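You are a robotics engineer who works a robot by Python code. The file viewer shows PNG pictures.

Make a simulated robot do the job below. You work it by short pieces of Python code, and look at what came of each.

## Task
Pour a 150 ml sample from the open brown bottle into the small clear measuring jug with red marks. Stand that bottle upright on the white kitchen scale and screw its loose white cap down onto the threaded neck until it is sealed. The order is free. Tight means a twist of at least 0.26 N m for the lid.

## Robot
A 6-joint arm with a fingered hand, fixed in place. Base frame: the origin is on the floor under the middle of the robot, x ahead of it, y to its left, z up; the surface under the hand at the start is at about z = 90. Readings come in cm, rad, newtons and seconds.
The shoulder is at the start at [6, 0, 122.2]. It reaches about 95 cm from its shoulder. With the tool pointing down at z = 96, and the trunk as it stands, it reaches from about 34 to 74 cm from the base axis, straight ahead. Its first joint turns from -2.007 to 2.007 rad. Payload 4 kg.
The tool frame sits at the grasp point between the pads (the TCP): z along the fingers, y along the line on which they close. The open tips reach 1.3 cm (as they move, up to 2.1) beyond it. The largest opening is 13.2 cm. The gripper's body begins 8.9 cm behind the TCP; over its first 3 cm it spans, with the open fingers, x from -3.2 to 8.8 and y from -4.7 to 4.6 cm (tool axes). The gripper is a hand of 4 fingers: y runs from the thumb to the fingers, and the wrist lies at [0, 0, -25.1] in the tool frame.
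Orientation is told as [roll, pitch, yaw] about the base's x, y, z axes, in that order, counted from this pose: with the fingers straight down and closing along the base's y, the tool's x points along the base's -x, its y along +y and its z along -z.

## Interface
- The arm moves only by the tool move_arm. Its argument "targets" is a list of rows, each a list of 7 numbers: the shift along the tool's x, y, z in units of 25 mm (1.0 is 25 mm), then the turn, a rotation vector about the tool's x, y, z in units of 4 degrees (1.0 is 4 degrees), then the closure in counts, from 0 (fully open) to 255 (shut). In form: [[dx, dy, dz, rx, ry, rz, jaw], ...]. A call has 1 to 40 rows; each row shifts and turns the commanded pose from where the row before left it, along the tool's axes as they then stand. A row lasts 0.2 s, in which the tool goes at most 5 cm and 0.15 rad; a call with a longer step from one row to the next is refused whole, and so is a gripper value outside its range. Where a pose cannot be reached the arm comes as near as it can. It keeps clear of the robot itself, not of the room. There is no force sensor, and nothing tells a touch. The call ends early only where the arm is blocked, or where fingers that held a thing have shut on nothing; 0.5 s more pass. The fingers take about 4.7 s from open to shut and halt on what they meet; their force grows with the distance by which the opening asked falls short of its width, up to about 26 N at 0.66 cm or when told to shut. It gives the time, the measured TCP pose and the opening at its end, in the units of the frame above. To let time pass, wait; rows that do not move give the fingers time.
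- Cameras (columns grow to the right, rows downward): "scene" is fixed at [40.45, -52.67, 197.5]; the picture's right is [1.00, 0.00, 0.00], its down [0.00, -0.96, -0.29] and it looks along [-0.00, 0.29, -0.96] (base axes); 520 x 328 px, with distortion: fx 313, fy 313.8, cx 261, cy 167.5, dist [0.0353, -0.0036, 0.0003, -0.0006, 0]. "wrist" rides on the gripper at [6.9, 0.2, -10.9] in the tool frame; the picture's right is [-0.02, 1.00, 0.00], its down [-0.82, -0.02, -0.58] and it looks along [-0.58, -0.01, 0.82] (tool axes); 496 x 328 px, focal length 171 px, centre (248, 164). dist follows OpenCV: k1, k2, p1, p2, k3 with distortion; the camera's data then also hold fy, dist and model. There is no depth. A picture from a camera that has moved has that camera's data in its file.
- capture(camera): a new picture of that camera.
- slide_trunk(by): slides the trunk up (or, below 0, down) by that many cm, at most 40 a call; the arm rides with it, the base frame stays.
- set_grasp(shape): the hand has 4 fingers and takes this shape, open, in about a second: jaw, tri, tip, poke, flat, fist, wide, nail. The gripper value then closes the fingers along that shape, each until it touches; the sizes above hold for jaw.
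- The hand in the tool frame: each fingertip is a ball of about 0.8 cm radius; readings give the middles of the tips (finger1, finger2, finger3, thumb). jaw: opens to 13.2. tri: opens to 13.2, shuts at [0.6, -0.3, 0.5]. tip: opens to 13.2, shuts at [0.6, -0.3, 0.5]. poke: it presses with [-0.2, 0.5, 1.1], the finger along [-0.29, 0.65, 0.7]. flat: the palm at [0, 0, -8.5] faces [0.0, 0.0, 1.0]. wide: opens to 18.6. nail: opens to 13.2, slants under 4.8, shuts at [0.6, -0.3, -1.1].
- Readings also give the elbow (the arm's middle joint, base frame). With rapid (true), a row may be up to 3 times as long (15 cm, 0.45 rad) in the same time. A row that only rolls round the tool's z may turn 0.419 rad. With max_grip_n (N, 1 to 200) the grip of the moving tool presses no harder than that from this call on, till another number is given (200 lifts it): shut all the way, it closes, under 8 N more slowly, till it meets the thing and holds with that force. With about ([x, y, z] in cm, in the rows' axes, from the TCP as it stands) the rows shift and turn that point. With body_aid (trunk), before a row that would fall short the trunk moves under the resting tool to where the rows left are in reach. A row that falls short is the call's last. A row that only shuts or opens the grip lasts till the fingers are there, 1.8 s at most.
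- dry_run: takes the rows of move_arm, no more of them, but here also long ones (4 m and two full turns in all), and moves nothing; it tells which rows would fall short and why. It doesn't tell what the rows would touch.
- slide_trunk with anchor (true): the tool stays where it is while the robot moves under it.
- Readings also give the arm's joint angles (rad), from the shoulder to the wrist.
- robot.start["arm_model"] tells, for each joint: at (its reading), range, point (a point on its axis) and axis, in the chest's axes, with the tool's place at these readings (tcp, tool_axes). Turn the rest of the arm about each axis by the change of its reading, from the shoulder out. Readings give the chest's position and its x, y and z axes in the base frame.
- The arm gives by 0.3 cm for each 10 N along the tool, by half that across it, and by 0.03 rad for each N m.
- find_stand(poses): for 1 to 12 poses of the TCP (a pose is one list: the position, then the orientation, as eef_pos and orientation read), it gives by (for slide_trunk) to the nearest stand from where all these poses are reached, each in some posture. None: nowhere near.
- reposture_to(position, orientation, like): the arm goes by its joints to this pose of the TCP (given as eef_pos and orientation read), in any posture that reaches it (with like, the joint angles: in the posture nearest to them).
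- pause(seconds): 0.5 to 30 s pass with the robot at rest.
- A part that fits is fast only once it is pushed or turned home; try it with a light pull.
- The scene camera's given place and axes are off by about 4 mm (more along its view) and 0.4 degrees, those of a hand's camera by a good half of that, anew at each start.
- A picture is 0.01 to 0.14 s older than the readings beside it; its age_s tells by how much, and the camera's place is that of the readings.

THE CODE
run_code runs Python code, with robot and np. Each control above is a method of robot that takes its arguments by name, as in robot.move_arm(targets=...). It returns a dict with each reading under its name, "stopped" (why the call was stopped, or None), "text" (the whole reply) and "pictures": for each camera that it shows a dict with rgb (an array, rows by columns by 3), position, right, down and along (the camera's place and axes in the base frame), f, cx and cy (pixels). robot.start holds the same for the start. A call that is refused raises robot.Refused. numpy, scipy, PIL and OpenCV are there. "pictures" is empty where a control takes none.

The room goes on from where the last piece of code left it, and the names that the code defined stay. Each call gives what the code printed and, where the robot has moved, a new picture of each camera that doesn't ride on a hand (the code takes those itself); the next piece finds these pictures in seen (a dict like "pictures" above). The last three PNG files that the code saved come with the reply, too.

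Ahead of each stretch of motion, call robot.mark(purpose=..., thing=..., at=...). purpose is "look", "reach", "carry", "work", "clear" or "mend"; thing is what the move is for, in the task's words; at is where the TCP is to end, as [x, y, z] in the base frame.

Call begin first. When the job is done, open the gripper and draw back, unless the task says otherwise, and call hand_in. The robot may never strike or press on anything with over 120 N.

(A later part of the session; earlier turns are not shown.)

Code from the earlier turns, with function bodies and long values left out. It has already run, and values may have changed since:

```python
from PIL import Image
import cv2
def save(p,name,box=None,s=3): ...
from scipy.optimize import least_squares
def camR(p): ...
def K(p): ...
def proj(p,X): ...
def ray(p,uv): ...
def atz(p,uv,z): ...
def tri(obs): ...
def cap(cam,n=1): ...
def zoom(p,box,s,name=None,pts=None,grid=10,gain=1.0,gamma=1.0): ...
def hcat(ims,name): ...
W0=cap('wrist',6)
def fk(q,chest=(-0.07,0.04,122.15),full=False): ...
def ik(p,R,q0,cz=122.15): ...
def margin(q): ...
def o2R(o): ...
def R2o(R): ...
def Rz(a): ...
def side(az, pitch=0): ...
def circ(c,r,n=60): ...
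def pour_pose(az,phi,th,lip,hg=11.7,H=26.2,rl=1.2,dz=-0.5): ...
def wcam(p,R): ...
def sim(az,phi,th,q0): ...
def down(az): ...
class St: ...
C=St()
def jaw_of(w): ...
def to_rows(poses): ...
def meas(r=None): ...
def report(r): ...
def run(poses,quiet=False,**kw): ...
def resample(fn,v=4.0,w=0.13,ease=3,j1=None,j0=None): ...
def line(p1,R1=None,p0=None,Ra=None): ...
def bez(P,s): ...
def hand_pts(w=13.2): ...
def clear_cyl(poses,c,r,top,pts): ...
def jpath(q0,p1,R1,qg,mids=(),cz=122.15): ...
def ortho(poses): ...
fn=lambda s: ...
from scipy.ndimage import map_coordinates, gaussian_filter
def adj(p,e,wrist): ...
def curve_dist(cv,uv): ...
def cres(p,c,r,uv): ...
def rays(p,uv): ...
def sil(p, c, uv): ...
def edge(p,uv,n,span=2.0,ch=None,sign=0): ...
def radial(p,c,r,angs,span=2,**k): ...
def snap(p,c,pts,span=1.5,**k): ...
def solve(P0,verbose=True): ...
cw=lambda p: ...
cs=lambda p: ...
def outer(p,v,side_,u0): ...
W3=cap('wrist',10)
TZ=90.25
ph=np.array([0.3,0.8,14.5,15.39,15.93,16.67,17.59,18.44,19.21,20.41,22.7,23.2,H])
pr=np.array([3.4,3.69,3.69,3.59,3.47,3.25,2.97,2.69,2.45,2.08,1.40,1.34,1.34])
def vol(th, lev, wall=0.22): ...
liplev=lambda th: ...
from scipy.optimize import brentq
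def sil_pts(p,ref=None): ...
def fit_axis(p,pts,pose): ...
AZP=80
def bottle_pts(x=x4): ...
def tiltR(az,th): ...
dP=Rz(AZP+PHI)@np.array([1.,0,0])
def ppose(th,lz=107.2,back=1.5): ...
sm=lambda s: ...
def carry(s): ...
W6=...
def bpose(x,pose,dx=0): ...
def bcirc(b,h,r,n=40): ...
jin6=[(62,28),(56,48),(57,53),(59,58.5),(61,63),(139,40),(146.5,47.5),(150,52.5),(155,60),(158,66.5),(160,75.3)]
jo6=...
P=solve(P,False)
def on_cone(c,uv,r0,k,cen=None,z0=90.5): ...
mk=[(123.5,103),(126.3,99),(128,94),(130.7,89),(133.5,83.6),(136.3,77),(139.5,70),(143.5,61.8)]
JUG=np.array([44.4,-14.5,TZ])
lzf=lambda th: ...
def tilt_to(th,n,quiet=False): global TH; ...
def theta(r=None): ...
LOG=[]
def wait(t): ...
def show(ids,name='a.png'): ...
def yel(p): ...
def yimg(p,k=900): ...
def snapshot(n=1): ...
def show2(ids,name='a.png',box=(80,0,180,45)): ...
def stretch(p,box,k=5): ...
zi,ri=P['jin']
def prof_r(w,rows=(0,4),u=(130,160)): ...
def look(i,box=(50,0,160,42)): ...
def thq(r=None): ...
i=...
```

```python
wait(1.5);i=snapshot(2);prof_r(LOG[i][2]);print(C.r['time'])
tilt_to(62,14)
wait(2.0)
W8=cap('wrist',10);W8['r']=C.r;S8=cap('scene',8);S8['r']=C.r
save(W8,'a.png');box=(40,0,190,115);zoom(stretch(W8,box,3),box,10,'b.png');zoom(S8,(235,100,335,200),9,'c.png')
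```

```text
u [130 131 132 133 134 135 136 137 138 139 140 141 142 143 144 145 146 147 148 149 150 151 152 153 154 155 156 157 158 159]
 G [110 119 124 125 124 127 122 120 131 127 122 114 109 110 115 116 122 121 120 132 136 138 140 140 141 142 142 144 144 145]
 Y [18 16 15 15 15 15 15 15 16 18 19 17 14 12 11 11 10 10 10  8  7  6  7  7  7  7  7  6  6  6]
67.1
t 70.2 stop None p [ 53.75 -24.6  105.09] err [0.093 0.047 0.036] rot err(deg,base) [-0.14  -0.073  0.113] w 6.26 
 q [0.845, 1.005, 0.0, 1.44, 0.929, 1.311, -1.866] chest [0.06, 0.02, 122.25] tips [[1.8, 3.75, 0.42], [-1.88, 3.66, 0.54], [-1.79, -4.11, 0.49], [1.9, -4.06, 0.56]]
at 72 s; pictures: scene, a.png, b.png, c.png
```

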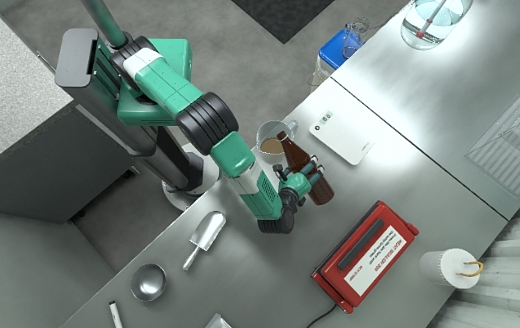

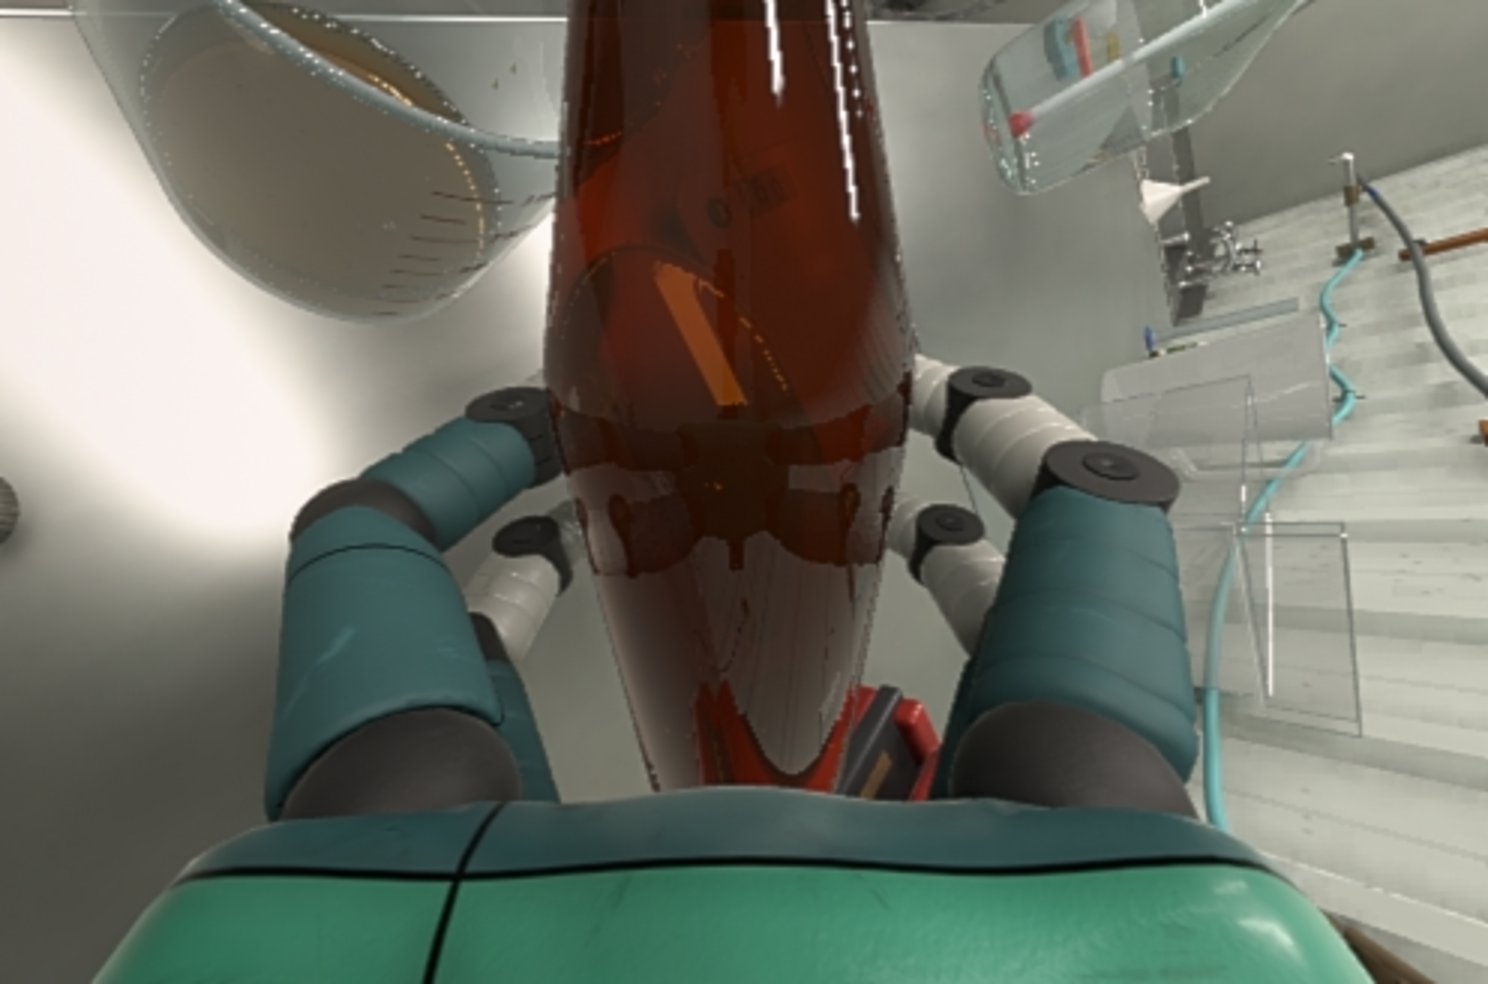

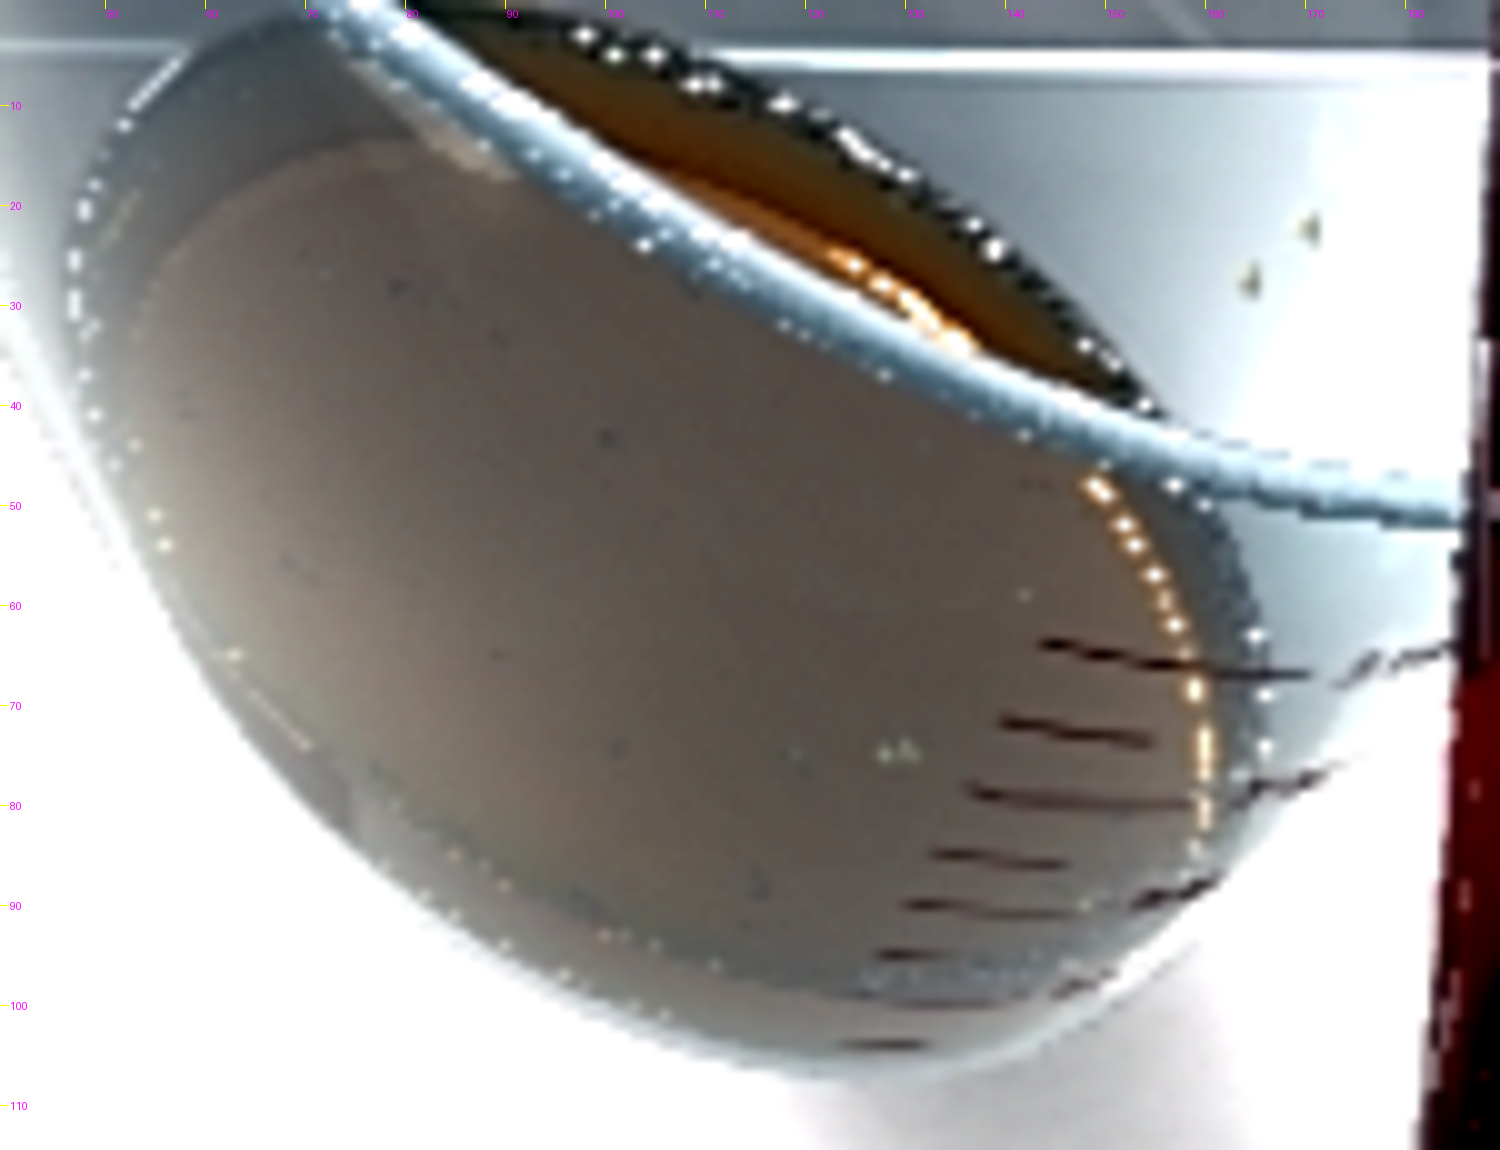

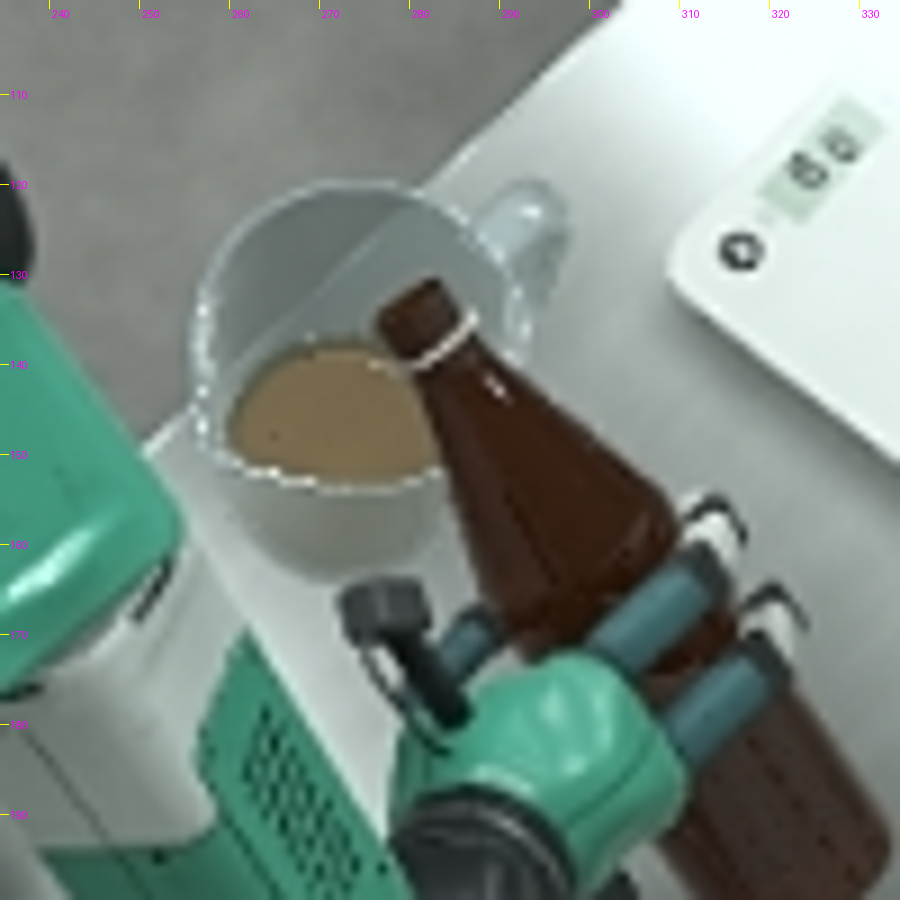

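```python
c6,c8=cw(W6),cw(W8)
jo8=snap(W8,np.array([108,63]),[(61,71.5),(70,82),(80,90.8),(90,97.3),(100,102.4),(110,105.8),(120,107.5)],sign=1,span=1.5)
top8=np.array([(57,5.3),(51.7,12),(47.5,20),(46.4,28),(48.3,41),(92,0.3),(100,2.3),(110,5.7),(120,10),(130,15.7),(140,23),(150,33.3),(155,40),(162,52),(165.5,63),(166.5,72),(63,66.3),(70,74.5),(80,82.8),(90,89.3),(100,93.8),(110,97.2),(120,99.2)])
def fitc(c,uv,z,x0=(44.4,-14.4,4.7)):
    s=least_squares(lambda x:cres(c,[x[0],x[1],z],x[2],uv),x0);return s.x,np.std(s.fun)
print('W6 bottom',fitc(c6,jin6,90.7))
# align W8 to W6 by the marks, the outer bottom edge and far features
g6=cv2.cvtColor(W6['rgb'],cv2.COLOR_RGB2GRAY);g8=cv2.cvtColor(W8['rgb'],cv2.COLOR_RGB2GRAY);g8=np.clip(g8*(g6[:,410:].mean()/g8[:,410:].mean()),0,255).astype(np.uint8)
m=np.zeros_like(g6);m[:260,405:]=255;m[:105,325:]=255
f6=cv2.goodFeaturesToTrack(g6,40,.05,6,mask=m);f8,st,_=cv2.calcOpticalFlowPyrLK(g6,g8,f6,None,winSize=(11,11));f6=f6[st==1];f8=f8[st==1]
XF=c6['position']+rays(c6,f6)*110
XM=on_cone(c6,mk,4.85,.068);mk8=np.array([(123.5,104),(126.3,99.7),(127.3,95),(130,90),(132.7,85),(136.2,78.4),(139.5,71.8),(143.5,63.8)])
xo=fitc(c6,jin6,90.7)[0];ro=least_squares(lambda x:cres(c6,[xo[0],xo[1],90.4],x[0],jo6[:7]),[4.9]).x[0]
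def adj0(p,e):
    return adj(p,e,False)
s=least_squares(lambda e:np.r_[(proj(adj0(c8,e),XF)-f8).ravel(),(proj(adj0(c8,e),XM)-mk8).ravel(),2*(cres(adj0(c8,e),[xo[0],xo[1],90.4],ro,jo8)-cres(c6,[xo[0],xo[1],90.4],ro,jo6[:7])),e],np.zeros(6),loss='soft_l1');print(s.x,np.std(s.fun),ro)
c8a=adj0(c8,s.x)
for c in(c8,c8a):
    s=least_squares(lambda x:cres(c,[xo[0],xo[1],x[0]],x[1],top8),[92.8,4.8]);h=s.x[0]-90.7;rt=s.x[1];rm=rt-.033*h
    print('level',h,'r',rt,'ml',np.pi*rm*rm*h,s.fun.round(1))
hcat([zoom(W6,(178,0,300,170),6,gamma=.6,gain=2),zoom(W8,(178,70,280,180),8,gamma=.6,gain=2.5)],'a.png')
```

```text
W6 bottom (array([ 44.33 , -14.325,   4.687]), np.float64(0.27271025363958484))
[ 0.007 -0.111  0.104  0.044 -0.115 -0.047] 0.45591875113592883 5.017079880126083
level 2.050844284754959 r 5.085888926226092 ml 162.2483940671765 [ 1.5  0.3  0.3 -0.  -0.2  0.4  0.  -0.2 -0.   0.   0.1 -0.4 -0.8 -1.  -1.4 -1.4 -0.4  0.3  0.4  0.5  0.1 -0.2 -0.7]
level 2.22178552111734 r 4.967423556845813 ml 167.1854603469147 [ 0.6 -0.7 -0.7 -0.9 -0.8  0.3  0.1  0.   0.3  0.5  0.7  0.4  0.1  0.1 -0.   0.2 -0.5  0.4  0.7  0.9  0.6  0.5  0.2]
at 72 s; pictures: a.png
```

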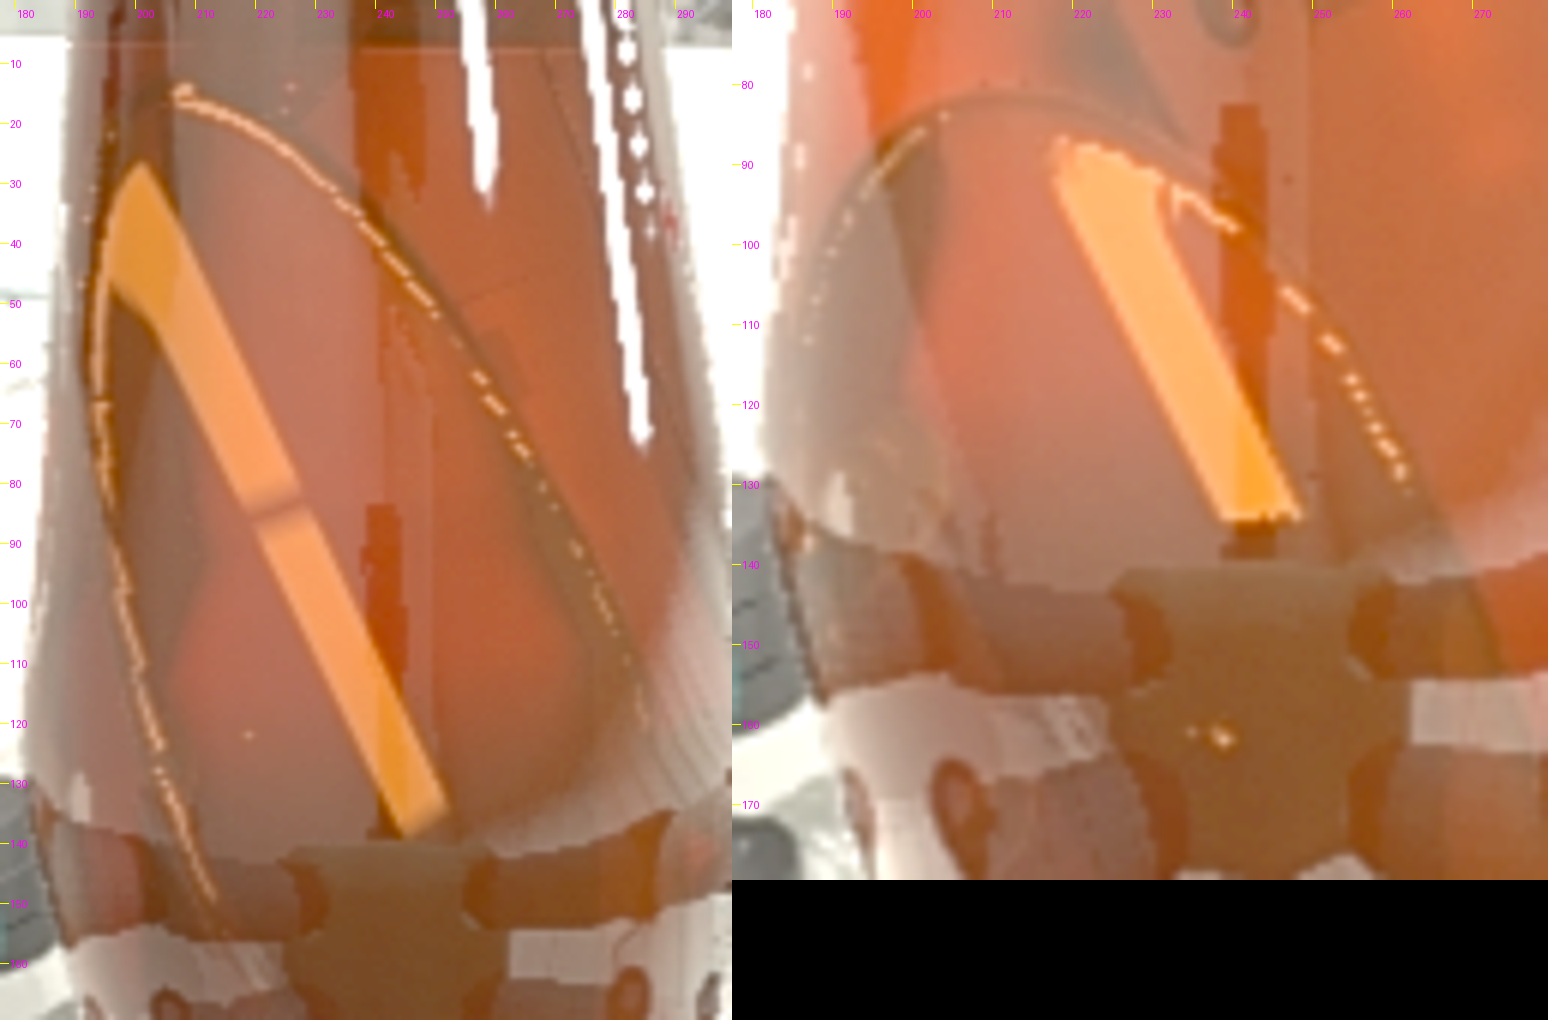

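```python
e6=np.array([(205,13.5),(214,15.5),(225,22),(240,35),(252,49),(262,65),(272,83),(281,102),(198,24),(193,45),(191.5,62),(193.5,85),(198,110),(205,135),(212,152)])
e8=np.array([(210,80.7),(200,83.5),(193,90),(187.5,101),(220,81.8),(230,86.5),(245,100),(256,114.5),(264,129),(269,140),(273,151)])
def surf_curve(b,lev,wall):
    o,d=b;up=np.array([0,0,1.]);s=-(up-d*(d@up));s/=np.linalg.norm(s);t=np.cross(d,s);out=[]
    for a in np.linspace(0,2*np.pi,90,endpoint=False):
        e=np.cos(a)*s+np.sin(a)*t;f=lambda h:h*d[2]+(np.interp(h,ph,pr)-wall)*e[2]-lev
        h=brentq(f,-10,40);out.append(o+h*d+(np.interp(h,ph,pr)-wall)*e)
    return np.array(out)
Pk=dict(P);ew1=np.array([0.101,-0.098,-0.054,0.071,0.08,-0.16])
xb=np.array([-0.05,-0.73,0.0,-0.0056]);vs=[]
for W,e in((W6,e6),(W8,e8)):
    b=bpose(xb,meas(W['r']));c=adj(W,ew1,True);th=np.degrees(np.arccos(b[1][2]))
    s=least_squares(lambda x:curve_dist(proj(c,surf_curve(b,x[0],x[1])),e),[7,.2]);print(th,s.x,vol(th,s.x[0]),s.fun.round(1));vs.append([vol(th,s.x[0],w_) for w_ in(.1,.22,.3)])
print(np.diff(vs,axis=0))
```

```text
61.77648777118604 [7.818 0.22 ] 578.2633395641877 [ 1.3 -0.3 -0.6  0.5  1.3  0.8  0.7  0.7 -2.2 -2.  -0.6 -0.2  0.4  0.9  2. ]
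61.94812685302284 [ 5.201 -0.046] 403.4840973640893 [ 0.2  0.4  0.1 -0.5  0.4  0.2 -0.7 -0.3 -0.1 -0.1 -0.6]
[[-186.721 -174.779 -167.033]]
at 72 s; pictures: none, as the robot has not moved
```

```python
ims=[]
b=bpose(xb,meas(W8['r']));c=adj(W8,ew1,True);th=np.degrees(np.arccos(b[1][2]))
for wl in(0.0,0.1,0.22):
    s=least_squares(lambda x:curve_dist(proj(c,surf_curve(b,x[0],wl)),e8),[5.]);print(wl,s.x,578.3-vol(th,s.x[0]),s.fun.round(1))
    if wl!=.1: ims.append(zoom(W8,(178,70,305,240),6,gamma=.6,gain=2.5,pts=proj(c,surf_curve(b,s.x[0],wl))))
hcat(ims,'a.png')
W8b=cap('wrist',20)
box=(178,70,305,200);a=W8b['rgb'].astype(float);hp=np.clip((a-gaussian_filter(a,(5,5,0)))*14+128,0,255).astype(np.uint8);zoom(hp,box,9,'b.png')
box=(178,80,310,145);a=W3['rgb'].astype(float);hp=np.clip((a-gaussian_filter(a,(5,0,0)))*14+128,0,255).astype(np.uint8);zoom(hp,box,11,'c.png',pts=proj(cw(W3),circ([*P['bot'],P['liq'][0]],P['liq'][1])))
```

```text
0.0 [5.248] 171.2546686912841 [ 0.2  0.6  0.5  0.1  0.3  0.1 -0.9 -0.5 -0.2 -0.2 -0.7]
0.1 [5.348] 163.66619191706604 [ 0.2  1.   1.4  1.4  0.  -0.3 -1.3 -0.8 -0.5 -0.4 -0.8]
0.22 [5.47] 154.46810645220103 [ 0.2  1.8  2.7  3.1 -0.4 -0.8 -1.8 -1.3 -0.8 -0.7 -0.9]
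at 72 s; pictures: a.png, b.png, c.png
```

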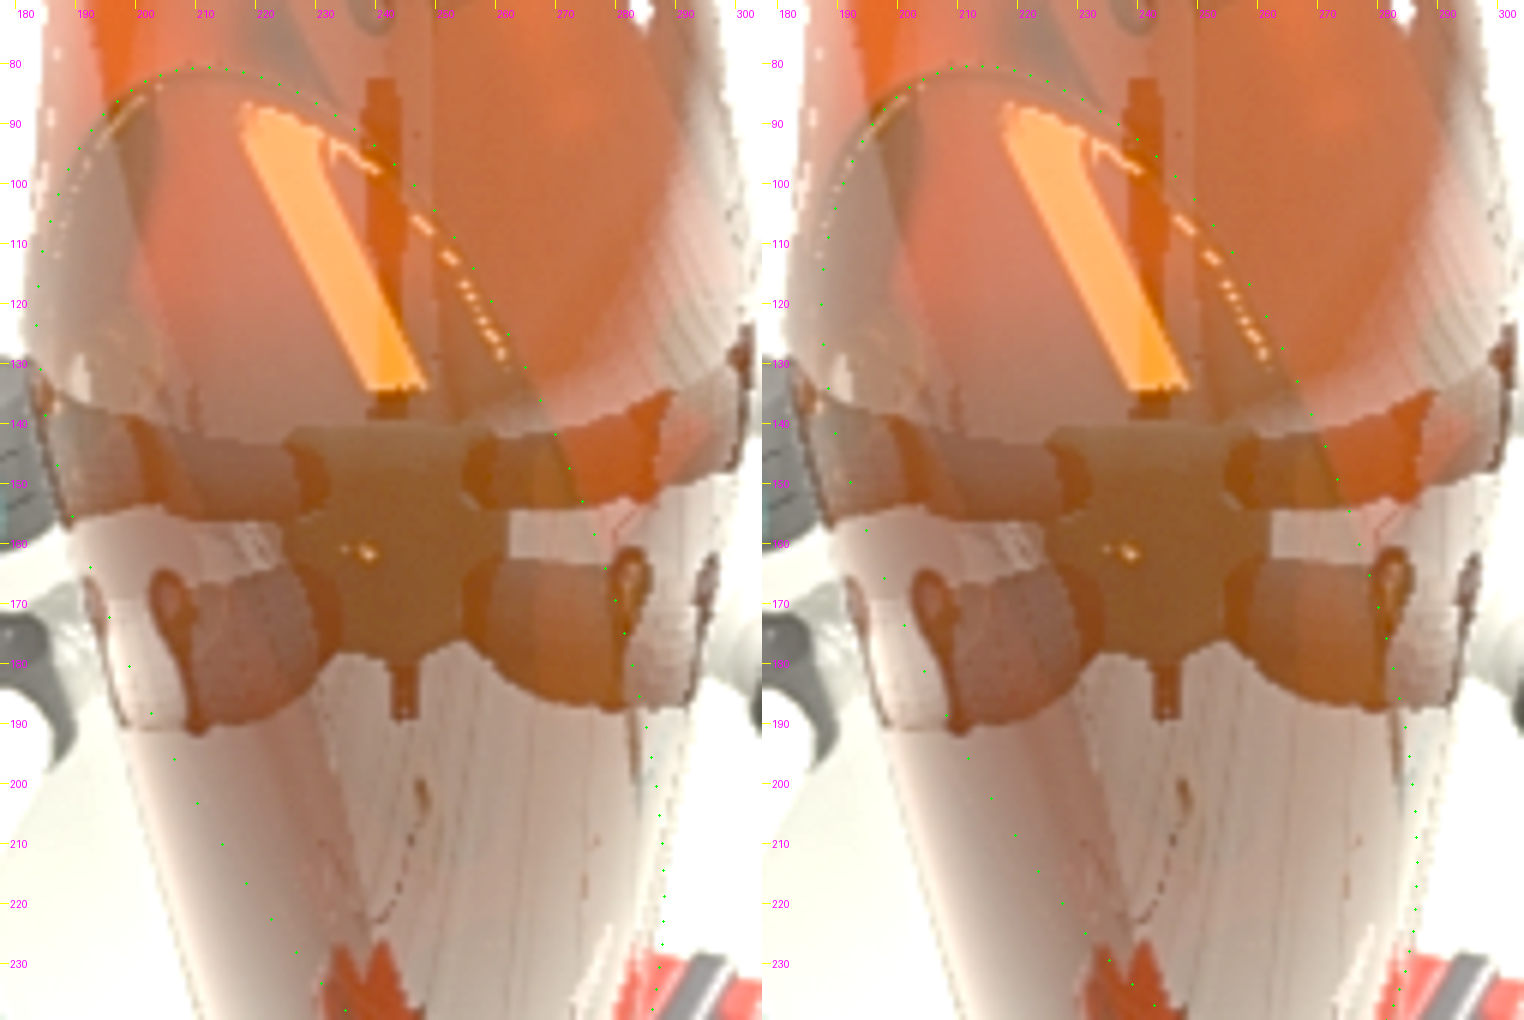

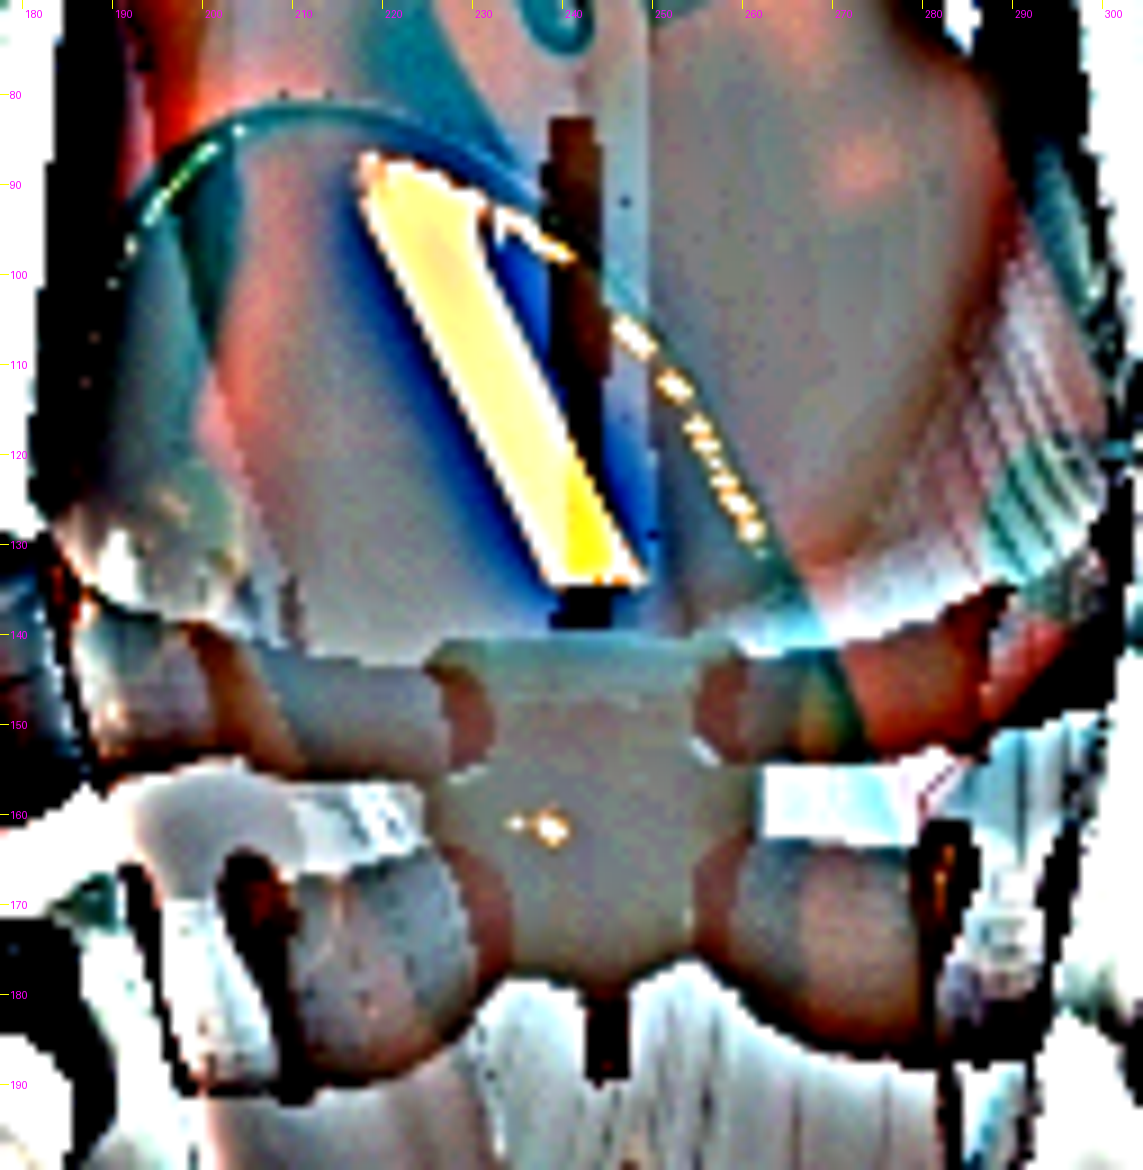

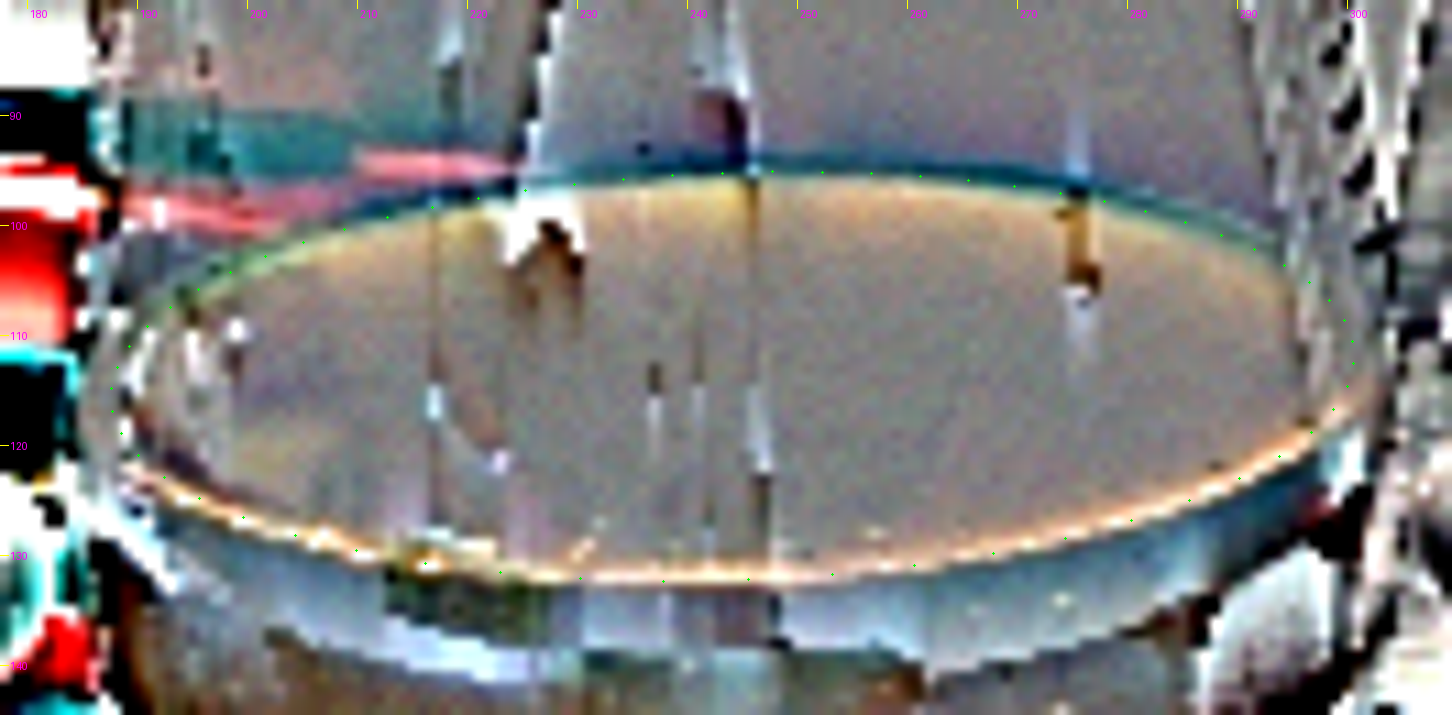

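```python
sl=np.array([edge(W6,(u,v),(1,-.5),2,sign=-1)[0] for u,v in[(30,13),(35,23),(40,33),(45,43),(50,52.5),(55,62)]])
print(sl,sil(c6,xo[:2],sl))
sr=[(184,69),(175,78),(165,88),(158,95)];print(sil(c6,xo[:2],sr))
for r0 in(4.9,4.95,5.0,5.05,5.1):
    X=on_cone(c6,mk,r0,.062,cen=xo[:2]);h=X[:,2]-90.62;print(r0,h.round(2),(np.pi*(4.83+.031*h)**2*h).round(),np.degrees(np.arctan2(*(X[:,:2]-xo[:2]).T[::-1])).round(1))
box=(40,0,110,75);hcat([zoom(stretch(W6,box,5),box,11),zoom(stretch(W8b,box,5),box,11)],'a.png')
box=(55,55,185,112);Image.fromarray(np.vstack([np.array(zoom(stretch(W,box,4),box,11)) for W in(W6,W8b)])).save('b.png')
box=(85,0,170,60);zoom(W8b,box,16,'c.png',gain=1.6)
```

```text
[[29.724 13.138]
 [34.669 23.166]
 [40.285 32.858]
 [45.393 42.804]
 [50.302 52.349]
 [55.368 61.816]] (array([5.468, 5.414, 5.306, 5.22 , 5.123, 4.997]), array([96.452, 95.403, 94.231, 92.856, 91.322, 89.534]), array([22.282, 23.17 , 24.187, 25.388, 26.748, 28.359]))
(array([5.619, 5.486, 5.304, 5.149]), array([98.778, 96.461, 93.293, 90.576]), array([20.36 , 22.27 , 24.993, 27.403]))
4.9 [ 1.    2.57  4.24  5.72  7.12  8.58  9.92 11.26] [ 74. 195. 328. 451. 571. 700. 822. 949.] [-70.3 -69.4 -70.1 -69.9 -69.8 -70.  -70.2 -70.1]
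4.95 [ 1.17  2.73  4.39  5.86  7.25  8.7  10.02 11.36] [ 87. 207. 340. 462. 582. 711. 832. 958.] [-70.6 -69.7 -70.4 -70.2 -70.  -70.3 -70.4 -70.4]
5.0 [ 1.34  2.89  4.53  6.    7.37  8.81 10.13 11.46] [100. 220. 352. 474. 593. 721. 842. 968.] [-70.8 -70.  -70.7 -70.4 -70.3 -70.6 -70.7 -70.6]
5.05 [ 1.51  3.05  4.68  6.13  7.5   8.93 10.23 11.55] [112. 232. 364. 485. 604. 731. 852. 977.] [-71.1 -70.3 -70.9 -70.7 -70.6 -70.8 -70.9 -70.9]
5.1 [ 1.67  3.21  4.82  6.27  7.62  9.04 10.34 11.64] [125. 245. 376. 497. 615. 742. 861. 986.] [-71.4 -70.6 -71.2 -70.9 -70.8 -71.1 -71.1 -71.1]
at 72 s; pictures: a.png, b.png, c.png
```

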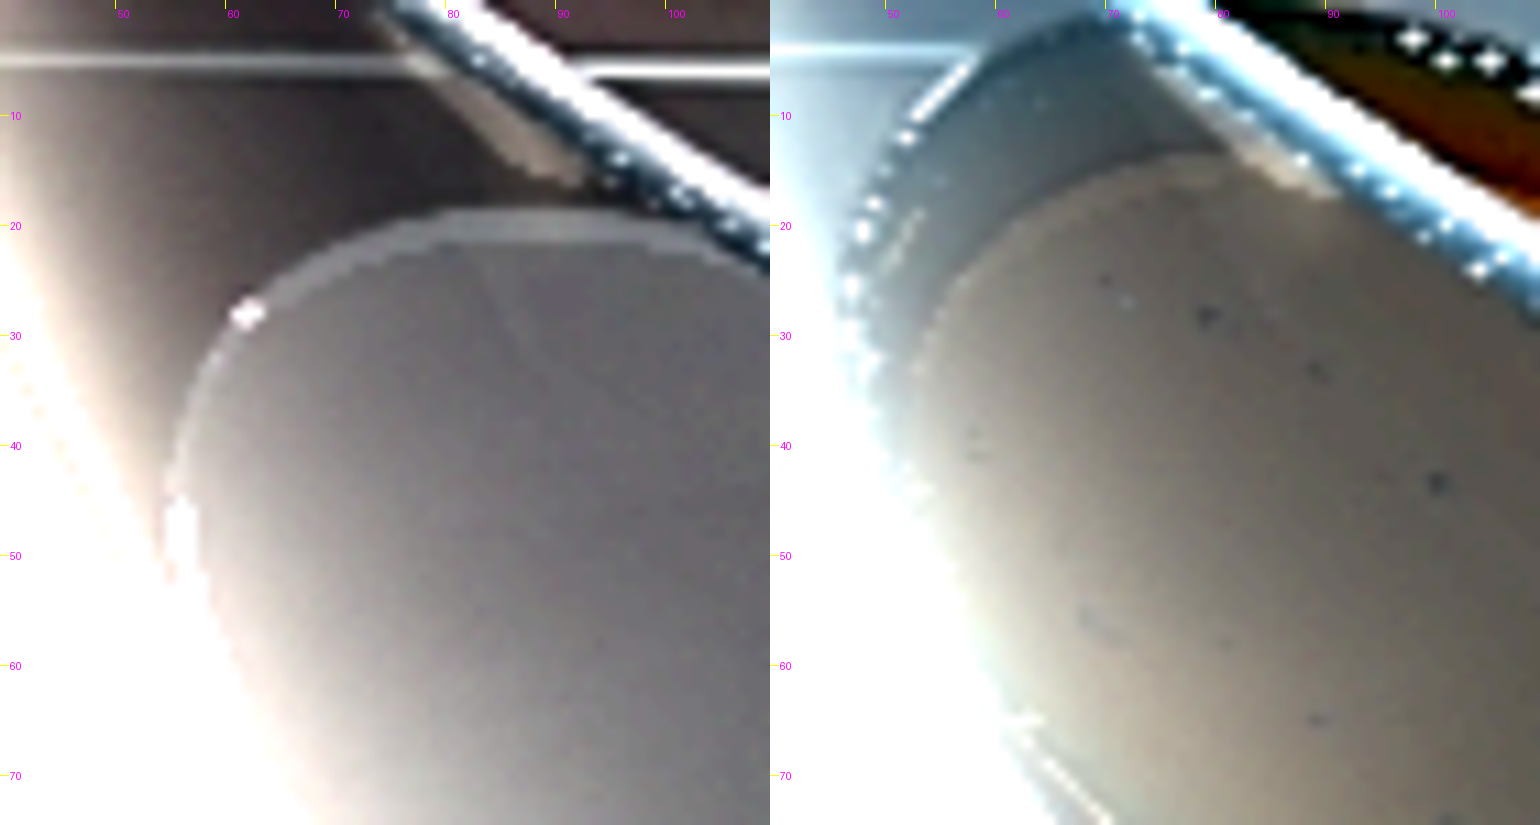

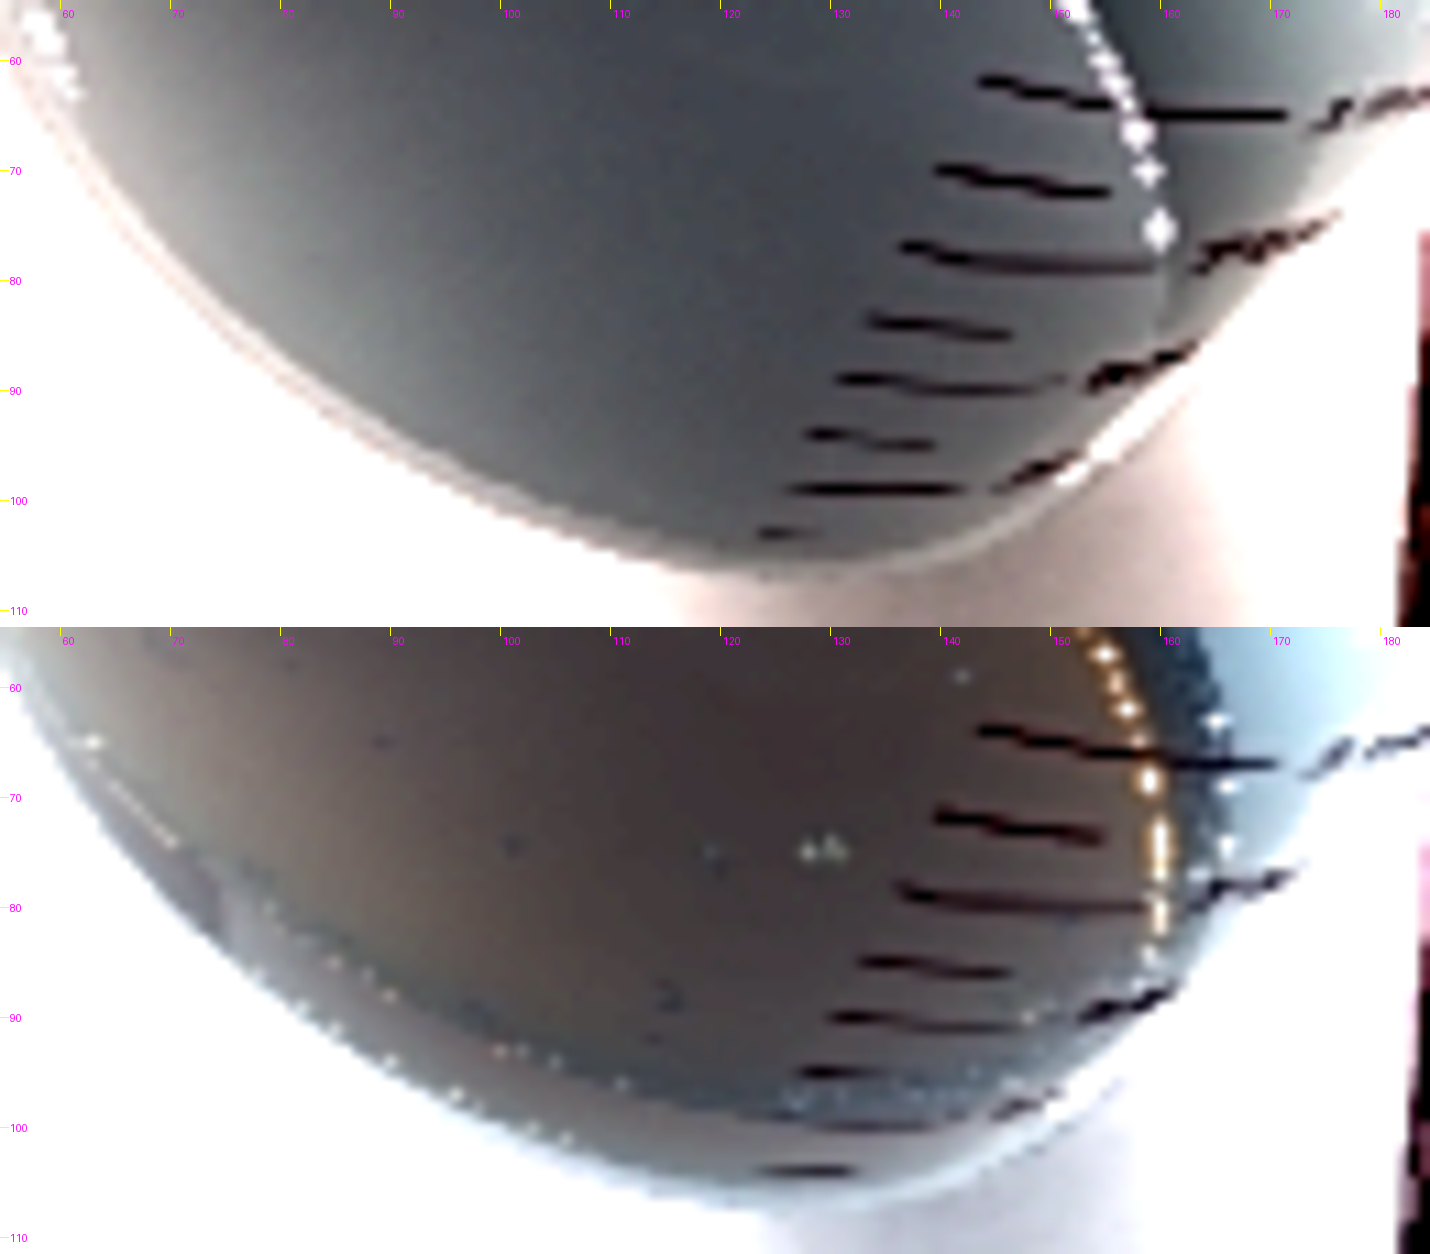

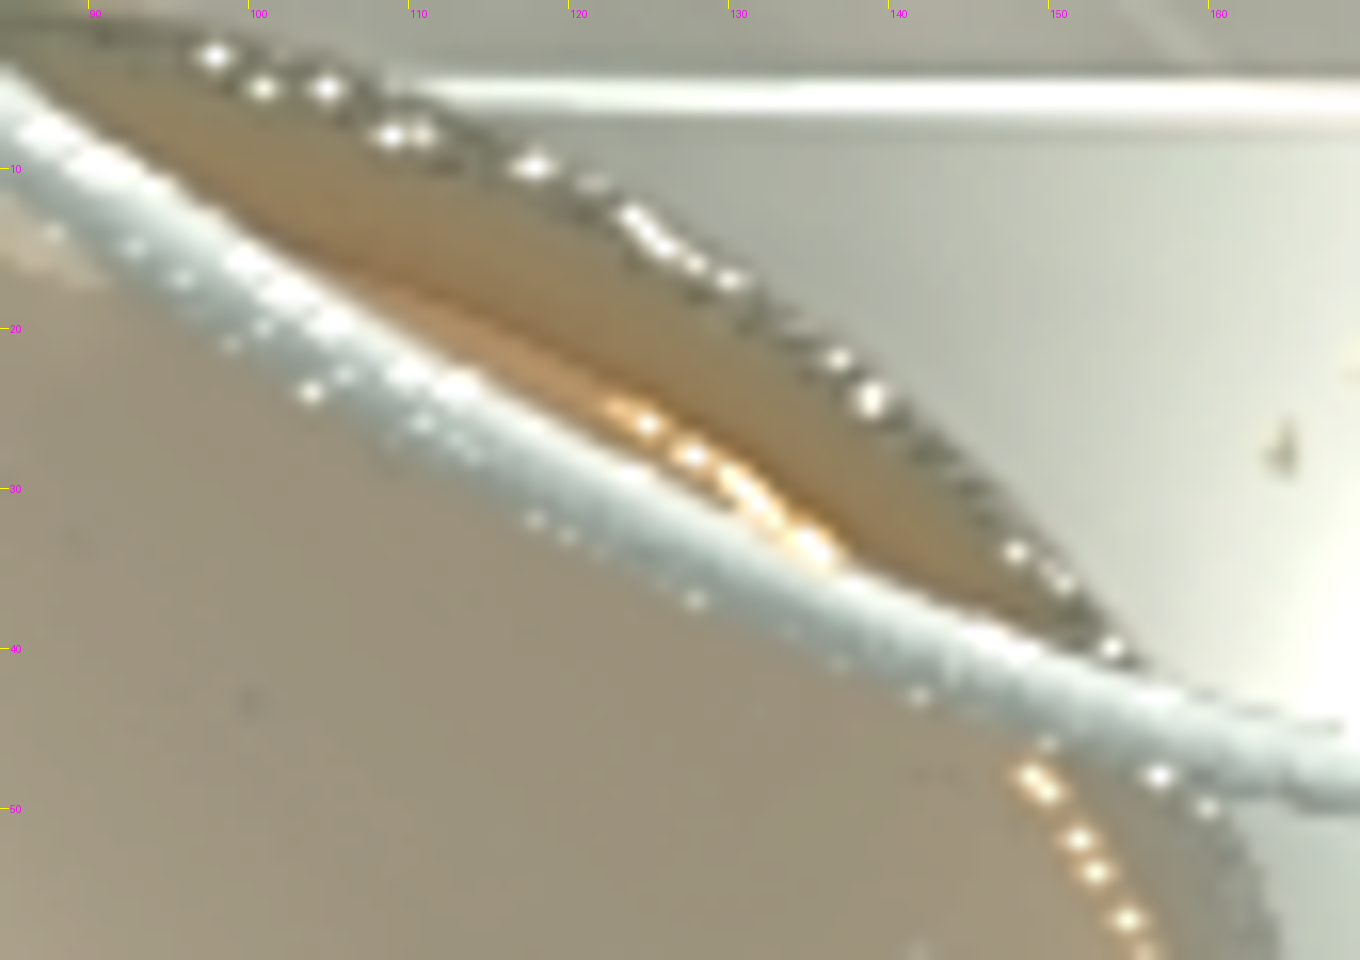

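```python
ce=np.array([108,63.])
fe6=snap(W6,ce,[(96,19),(86,18.5),(80,18.8),(75,19.7),(70,21.7),(66,24),(59,31),(57,35)],sign=-1,span=1.2)
fe8=snap(W8b,ce,[(78,13.5),(74,14.3),(70,15.7),(66,17.5),(62,20),(56,27),(110,17.3),(115,19.7),(120,22)],sign=-1,span=1.2)
d8=[(149.5,48.5),(152,52),(153,54),(155,57),(157,62),(159,68.5),(160,75),(160,80.5),(125,26),(128,28),(131,30.5),(135,33.5),(55,51),(56,54)]
def floor_r(c,uv,zl,zf,n=1.333):
    v=rays(c,uv);X=c['position']+v*((zl-c['position'][2])/v[:,2])[:,None];w=v/n;w[:,2]=-np.sqrt(1-(w[:,:2]**2).sum(1));Y=X+w*((zf-zl)/w[:,2])[:,None]
    return np.linalg.norm(Y[:,:2]-xo[:2],axis=1)
print(floor_r(c6,fe6,90.85,90.85),floor_r(c6,jin6,90.7,90.7))
for zl in(92.4,92.6,92.8,93.0): print(zl,floor_r(c8a,fe8,zl,90.85).round(2),floor_r(c8a,d8,zl,90.7).round(2))
# check of the alignment: the table edge and the rim in both pictures
for W,c in((W6,c6),(W8b,c8a)):
    for u in(10,45,130,175,305):
        col=W['rgb'][0:14,u-2:u+3].astype(float).mean((1,2));k=col.argmax();wv=np.clip(col-(col.max()+np.median(col))/2,0,None);v=(wv@np.arange(14))/wv.sum();X=atz(c,(u,v),90.3);print(u,round(v,1),round(X[:2]@[-.69,.72],2),end=' | ')
    print()
inner=np.array([(92,3),(100,5.7),(110,9.3),(120,13.7),(130,19.5),(140,27.2),(148,35.5)])
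for zl in(92.5,92.7,92.9):print(zl,np.array([np.linalg.norm(atz(c8a,u,zl)[:2]-xo[:2]) for u in inner]).round(2))
```

```text
[4.658 4.627 4.667 4.662 4.674 4.664 4.697 4.713] [4.707 4.693 4.684 4.667 4.671 4.648 4.661 4.611 4.673 4.717 4.748]
92.4 [4.81 4.81 4.81 4.8  4.82 4.81 4.82 4.82 4.77] [4.67 4.67 4.64 4.69 4.65 4.65 4.68 4.72 4.77 4.75 4.69 4.69 4.68 4.68]
92.6 [4.77 4.77 4.78 4.77 4.8  4.79 4.77 4.77 4.72] [4.63 4.64 4.61 4.65 4.62 4.63 4.66 4.71 4.71 4.7  4.64 4.64 4.68 4.68]
92.8 [4.73 4.74 4.75 4.74 4.77 4.77 4.72 4.71 4.67] [4.58 4.6  4.57 4.62 4.59 4.61 4.65 4.7  4.66 4.65 4.59 4.59 4.68 4.68]
93.0 [4.69 4.7  4.71 4.71 4.75 4.75 4.67 4.66 4.62] [4.54 4.56 4.53 4.58 4.56 4.58 4.63 4.69 4.61 4.6  4.54 4.54 4.68 4.68]
10 4.5 -34.78 | 45 5.0 -34.73 | 130 6.2 -34.56 | 175 7.0 -34.45 | 305 11.1 -34.12 | 
10 4.0 -34.74 | 45 4.0 -34.65 | 130 5.6 -34.55 | 175 6.0 -34.39 | 305 10.7 -34.3 | 
92.5 [5.05 4.95 4.91 4.93 4.94 4.94 4.89]
92.7 [4.9  4.79 4.75 4.76 4.78 4.78 4.75]
92.9 [4.75 4.64 4.59 4.6  4.62 4.63 4.6 ]
at 72 s; pictures: none, as the robot has not moved
```

```python
SZ=TZ+1.67
print([atz(cw(W0),uv,92.05)[:2] for uv in[(258.5,177.8),(285,196),(324.5,166.5),(298.5,142.5)]])
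SC=np.array([70.7,-7.8,SZ]);AZS=68;Rs=side(AZS)
Ps=SC+[0,0,12.1]+0.73*Rs[:,2]
pa=C.p.copy();pb=Ps+[0,0,0.9]
def tosc(s): return bez([pa,pa-4*dP+[2,0,2.5],pb+[-1.5,-4,2.5],pb],s),tiltR(AZP+(AZS-AZP)*s,62*(1-sm(s/.85)))
path=ortho(resample(tosc,v=2.2,w=.09,ease=4))
q=np.array(C.r['joint angles']);mm=9
for p,R,j in path:
    q,e=ik(p,R,q);mm=min(mm,margin(q))
cl=clear_cyl(path,JUG,6.0,104.7,bottle_pts());ch=clear_cyl(path,JUG,7,104.7,hand_pts(9));chh=clear_cyl(path,np.array([49.8,-10,0]),2,104,np.vstack([hand_pts(9),bottle_pts()]));mz=[(bottle_pts()@R.T+p)[:,2].min().round(1) for p,R,j in path]
t=robot.dry_run(targets=to_rows(path))['text'];print(len(path),mm,cl,ch,chh,np.array(mz),t)
if mm>.15 and cl>1 and ch>1.5 and chh>1 and 'every row' in t:
    robot.mark(purpose='carry',thing='open brown bottle onto the white kitchen scale',at=[float(v) for v in Ps])
    run(path)
    W9=cap('wrist',2);W9['r']=C.r;save(W9,'a.png')
```

```text
[array([ 73.155, -20.817]), array([84.936, -7.998]), array([67.788,  6.893]), array([56.021, -5.693])]
18 0.24976961102666473 2.27 2.16 7.54 [96.7 96.9 96.7 96.3 95.9 95.5 95.1 94.8 94.6 94.4 94.3 94.3 94.2 94.1 93.9 93.5 93.1 92.8] every row is in reach
fingertips at the last pose, as now bent (base frame): [[74.7, -8.1, 106.7], [74.7, -8.0, 103.1], [67.4, -5.0, 103.1], [67.4, -5.0, 106.8]]
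t 76.3 stop None p [ 71.04  -7.05 105.02] err [0.067 0.073 0.1  ] rot err(deg,base) [-0.23  -0.151  0.159] w 6.27 
 q [0.499, 1.454, 0.0, 0.88, 1.487, 1.653, -0.771] chest [0.05, 0.03, 122.25] tips [[1.8, 3.75, 0.42], [-1.83, 3.73, 0.47], [-1.79, -4.11, 0.49], [1.78, -3.99, 0.46]]
at 76 s; pictures: scene, a.png
```

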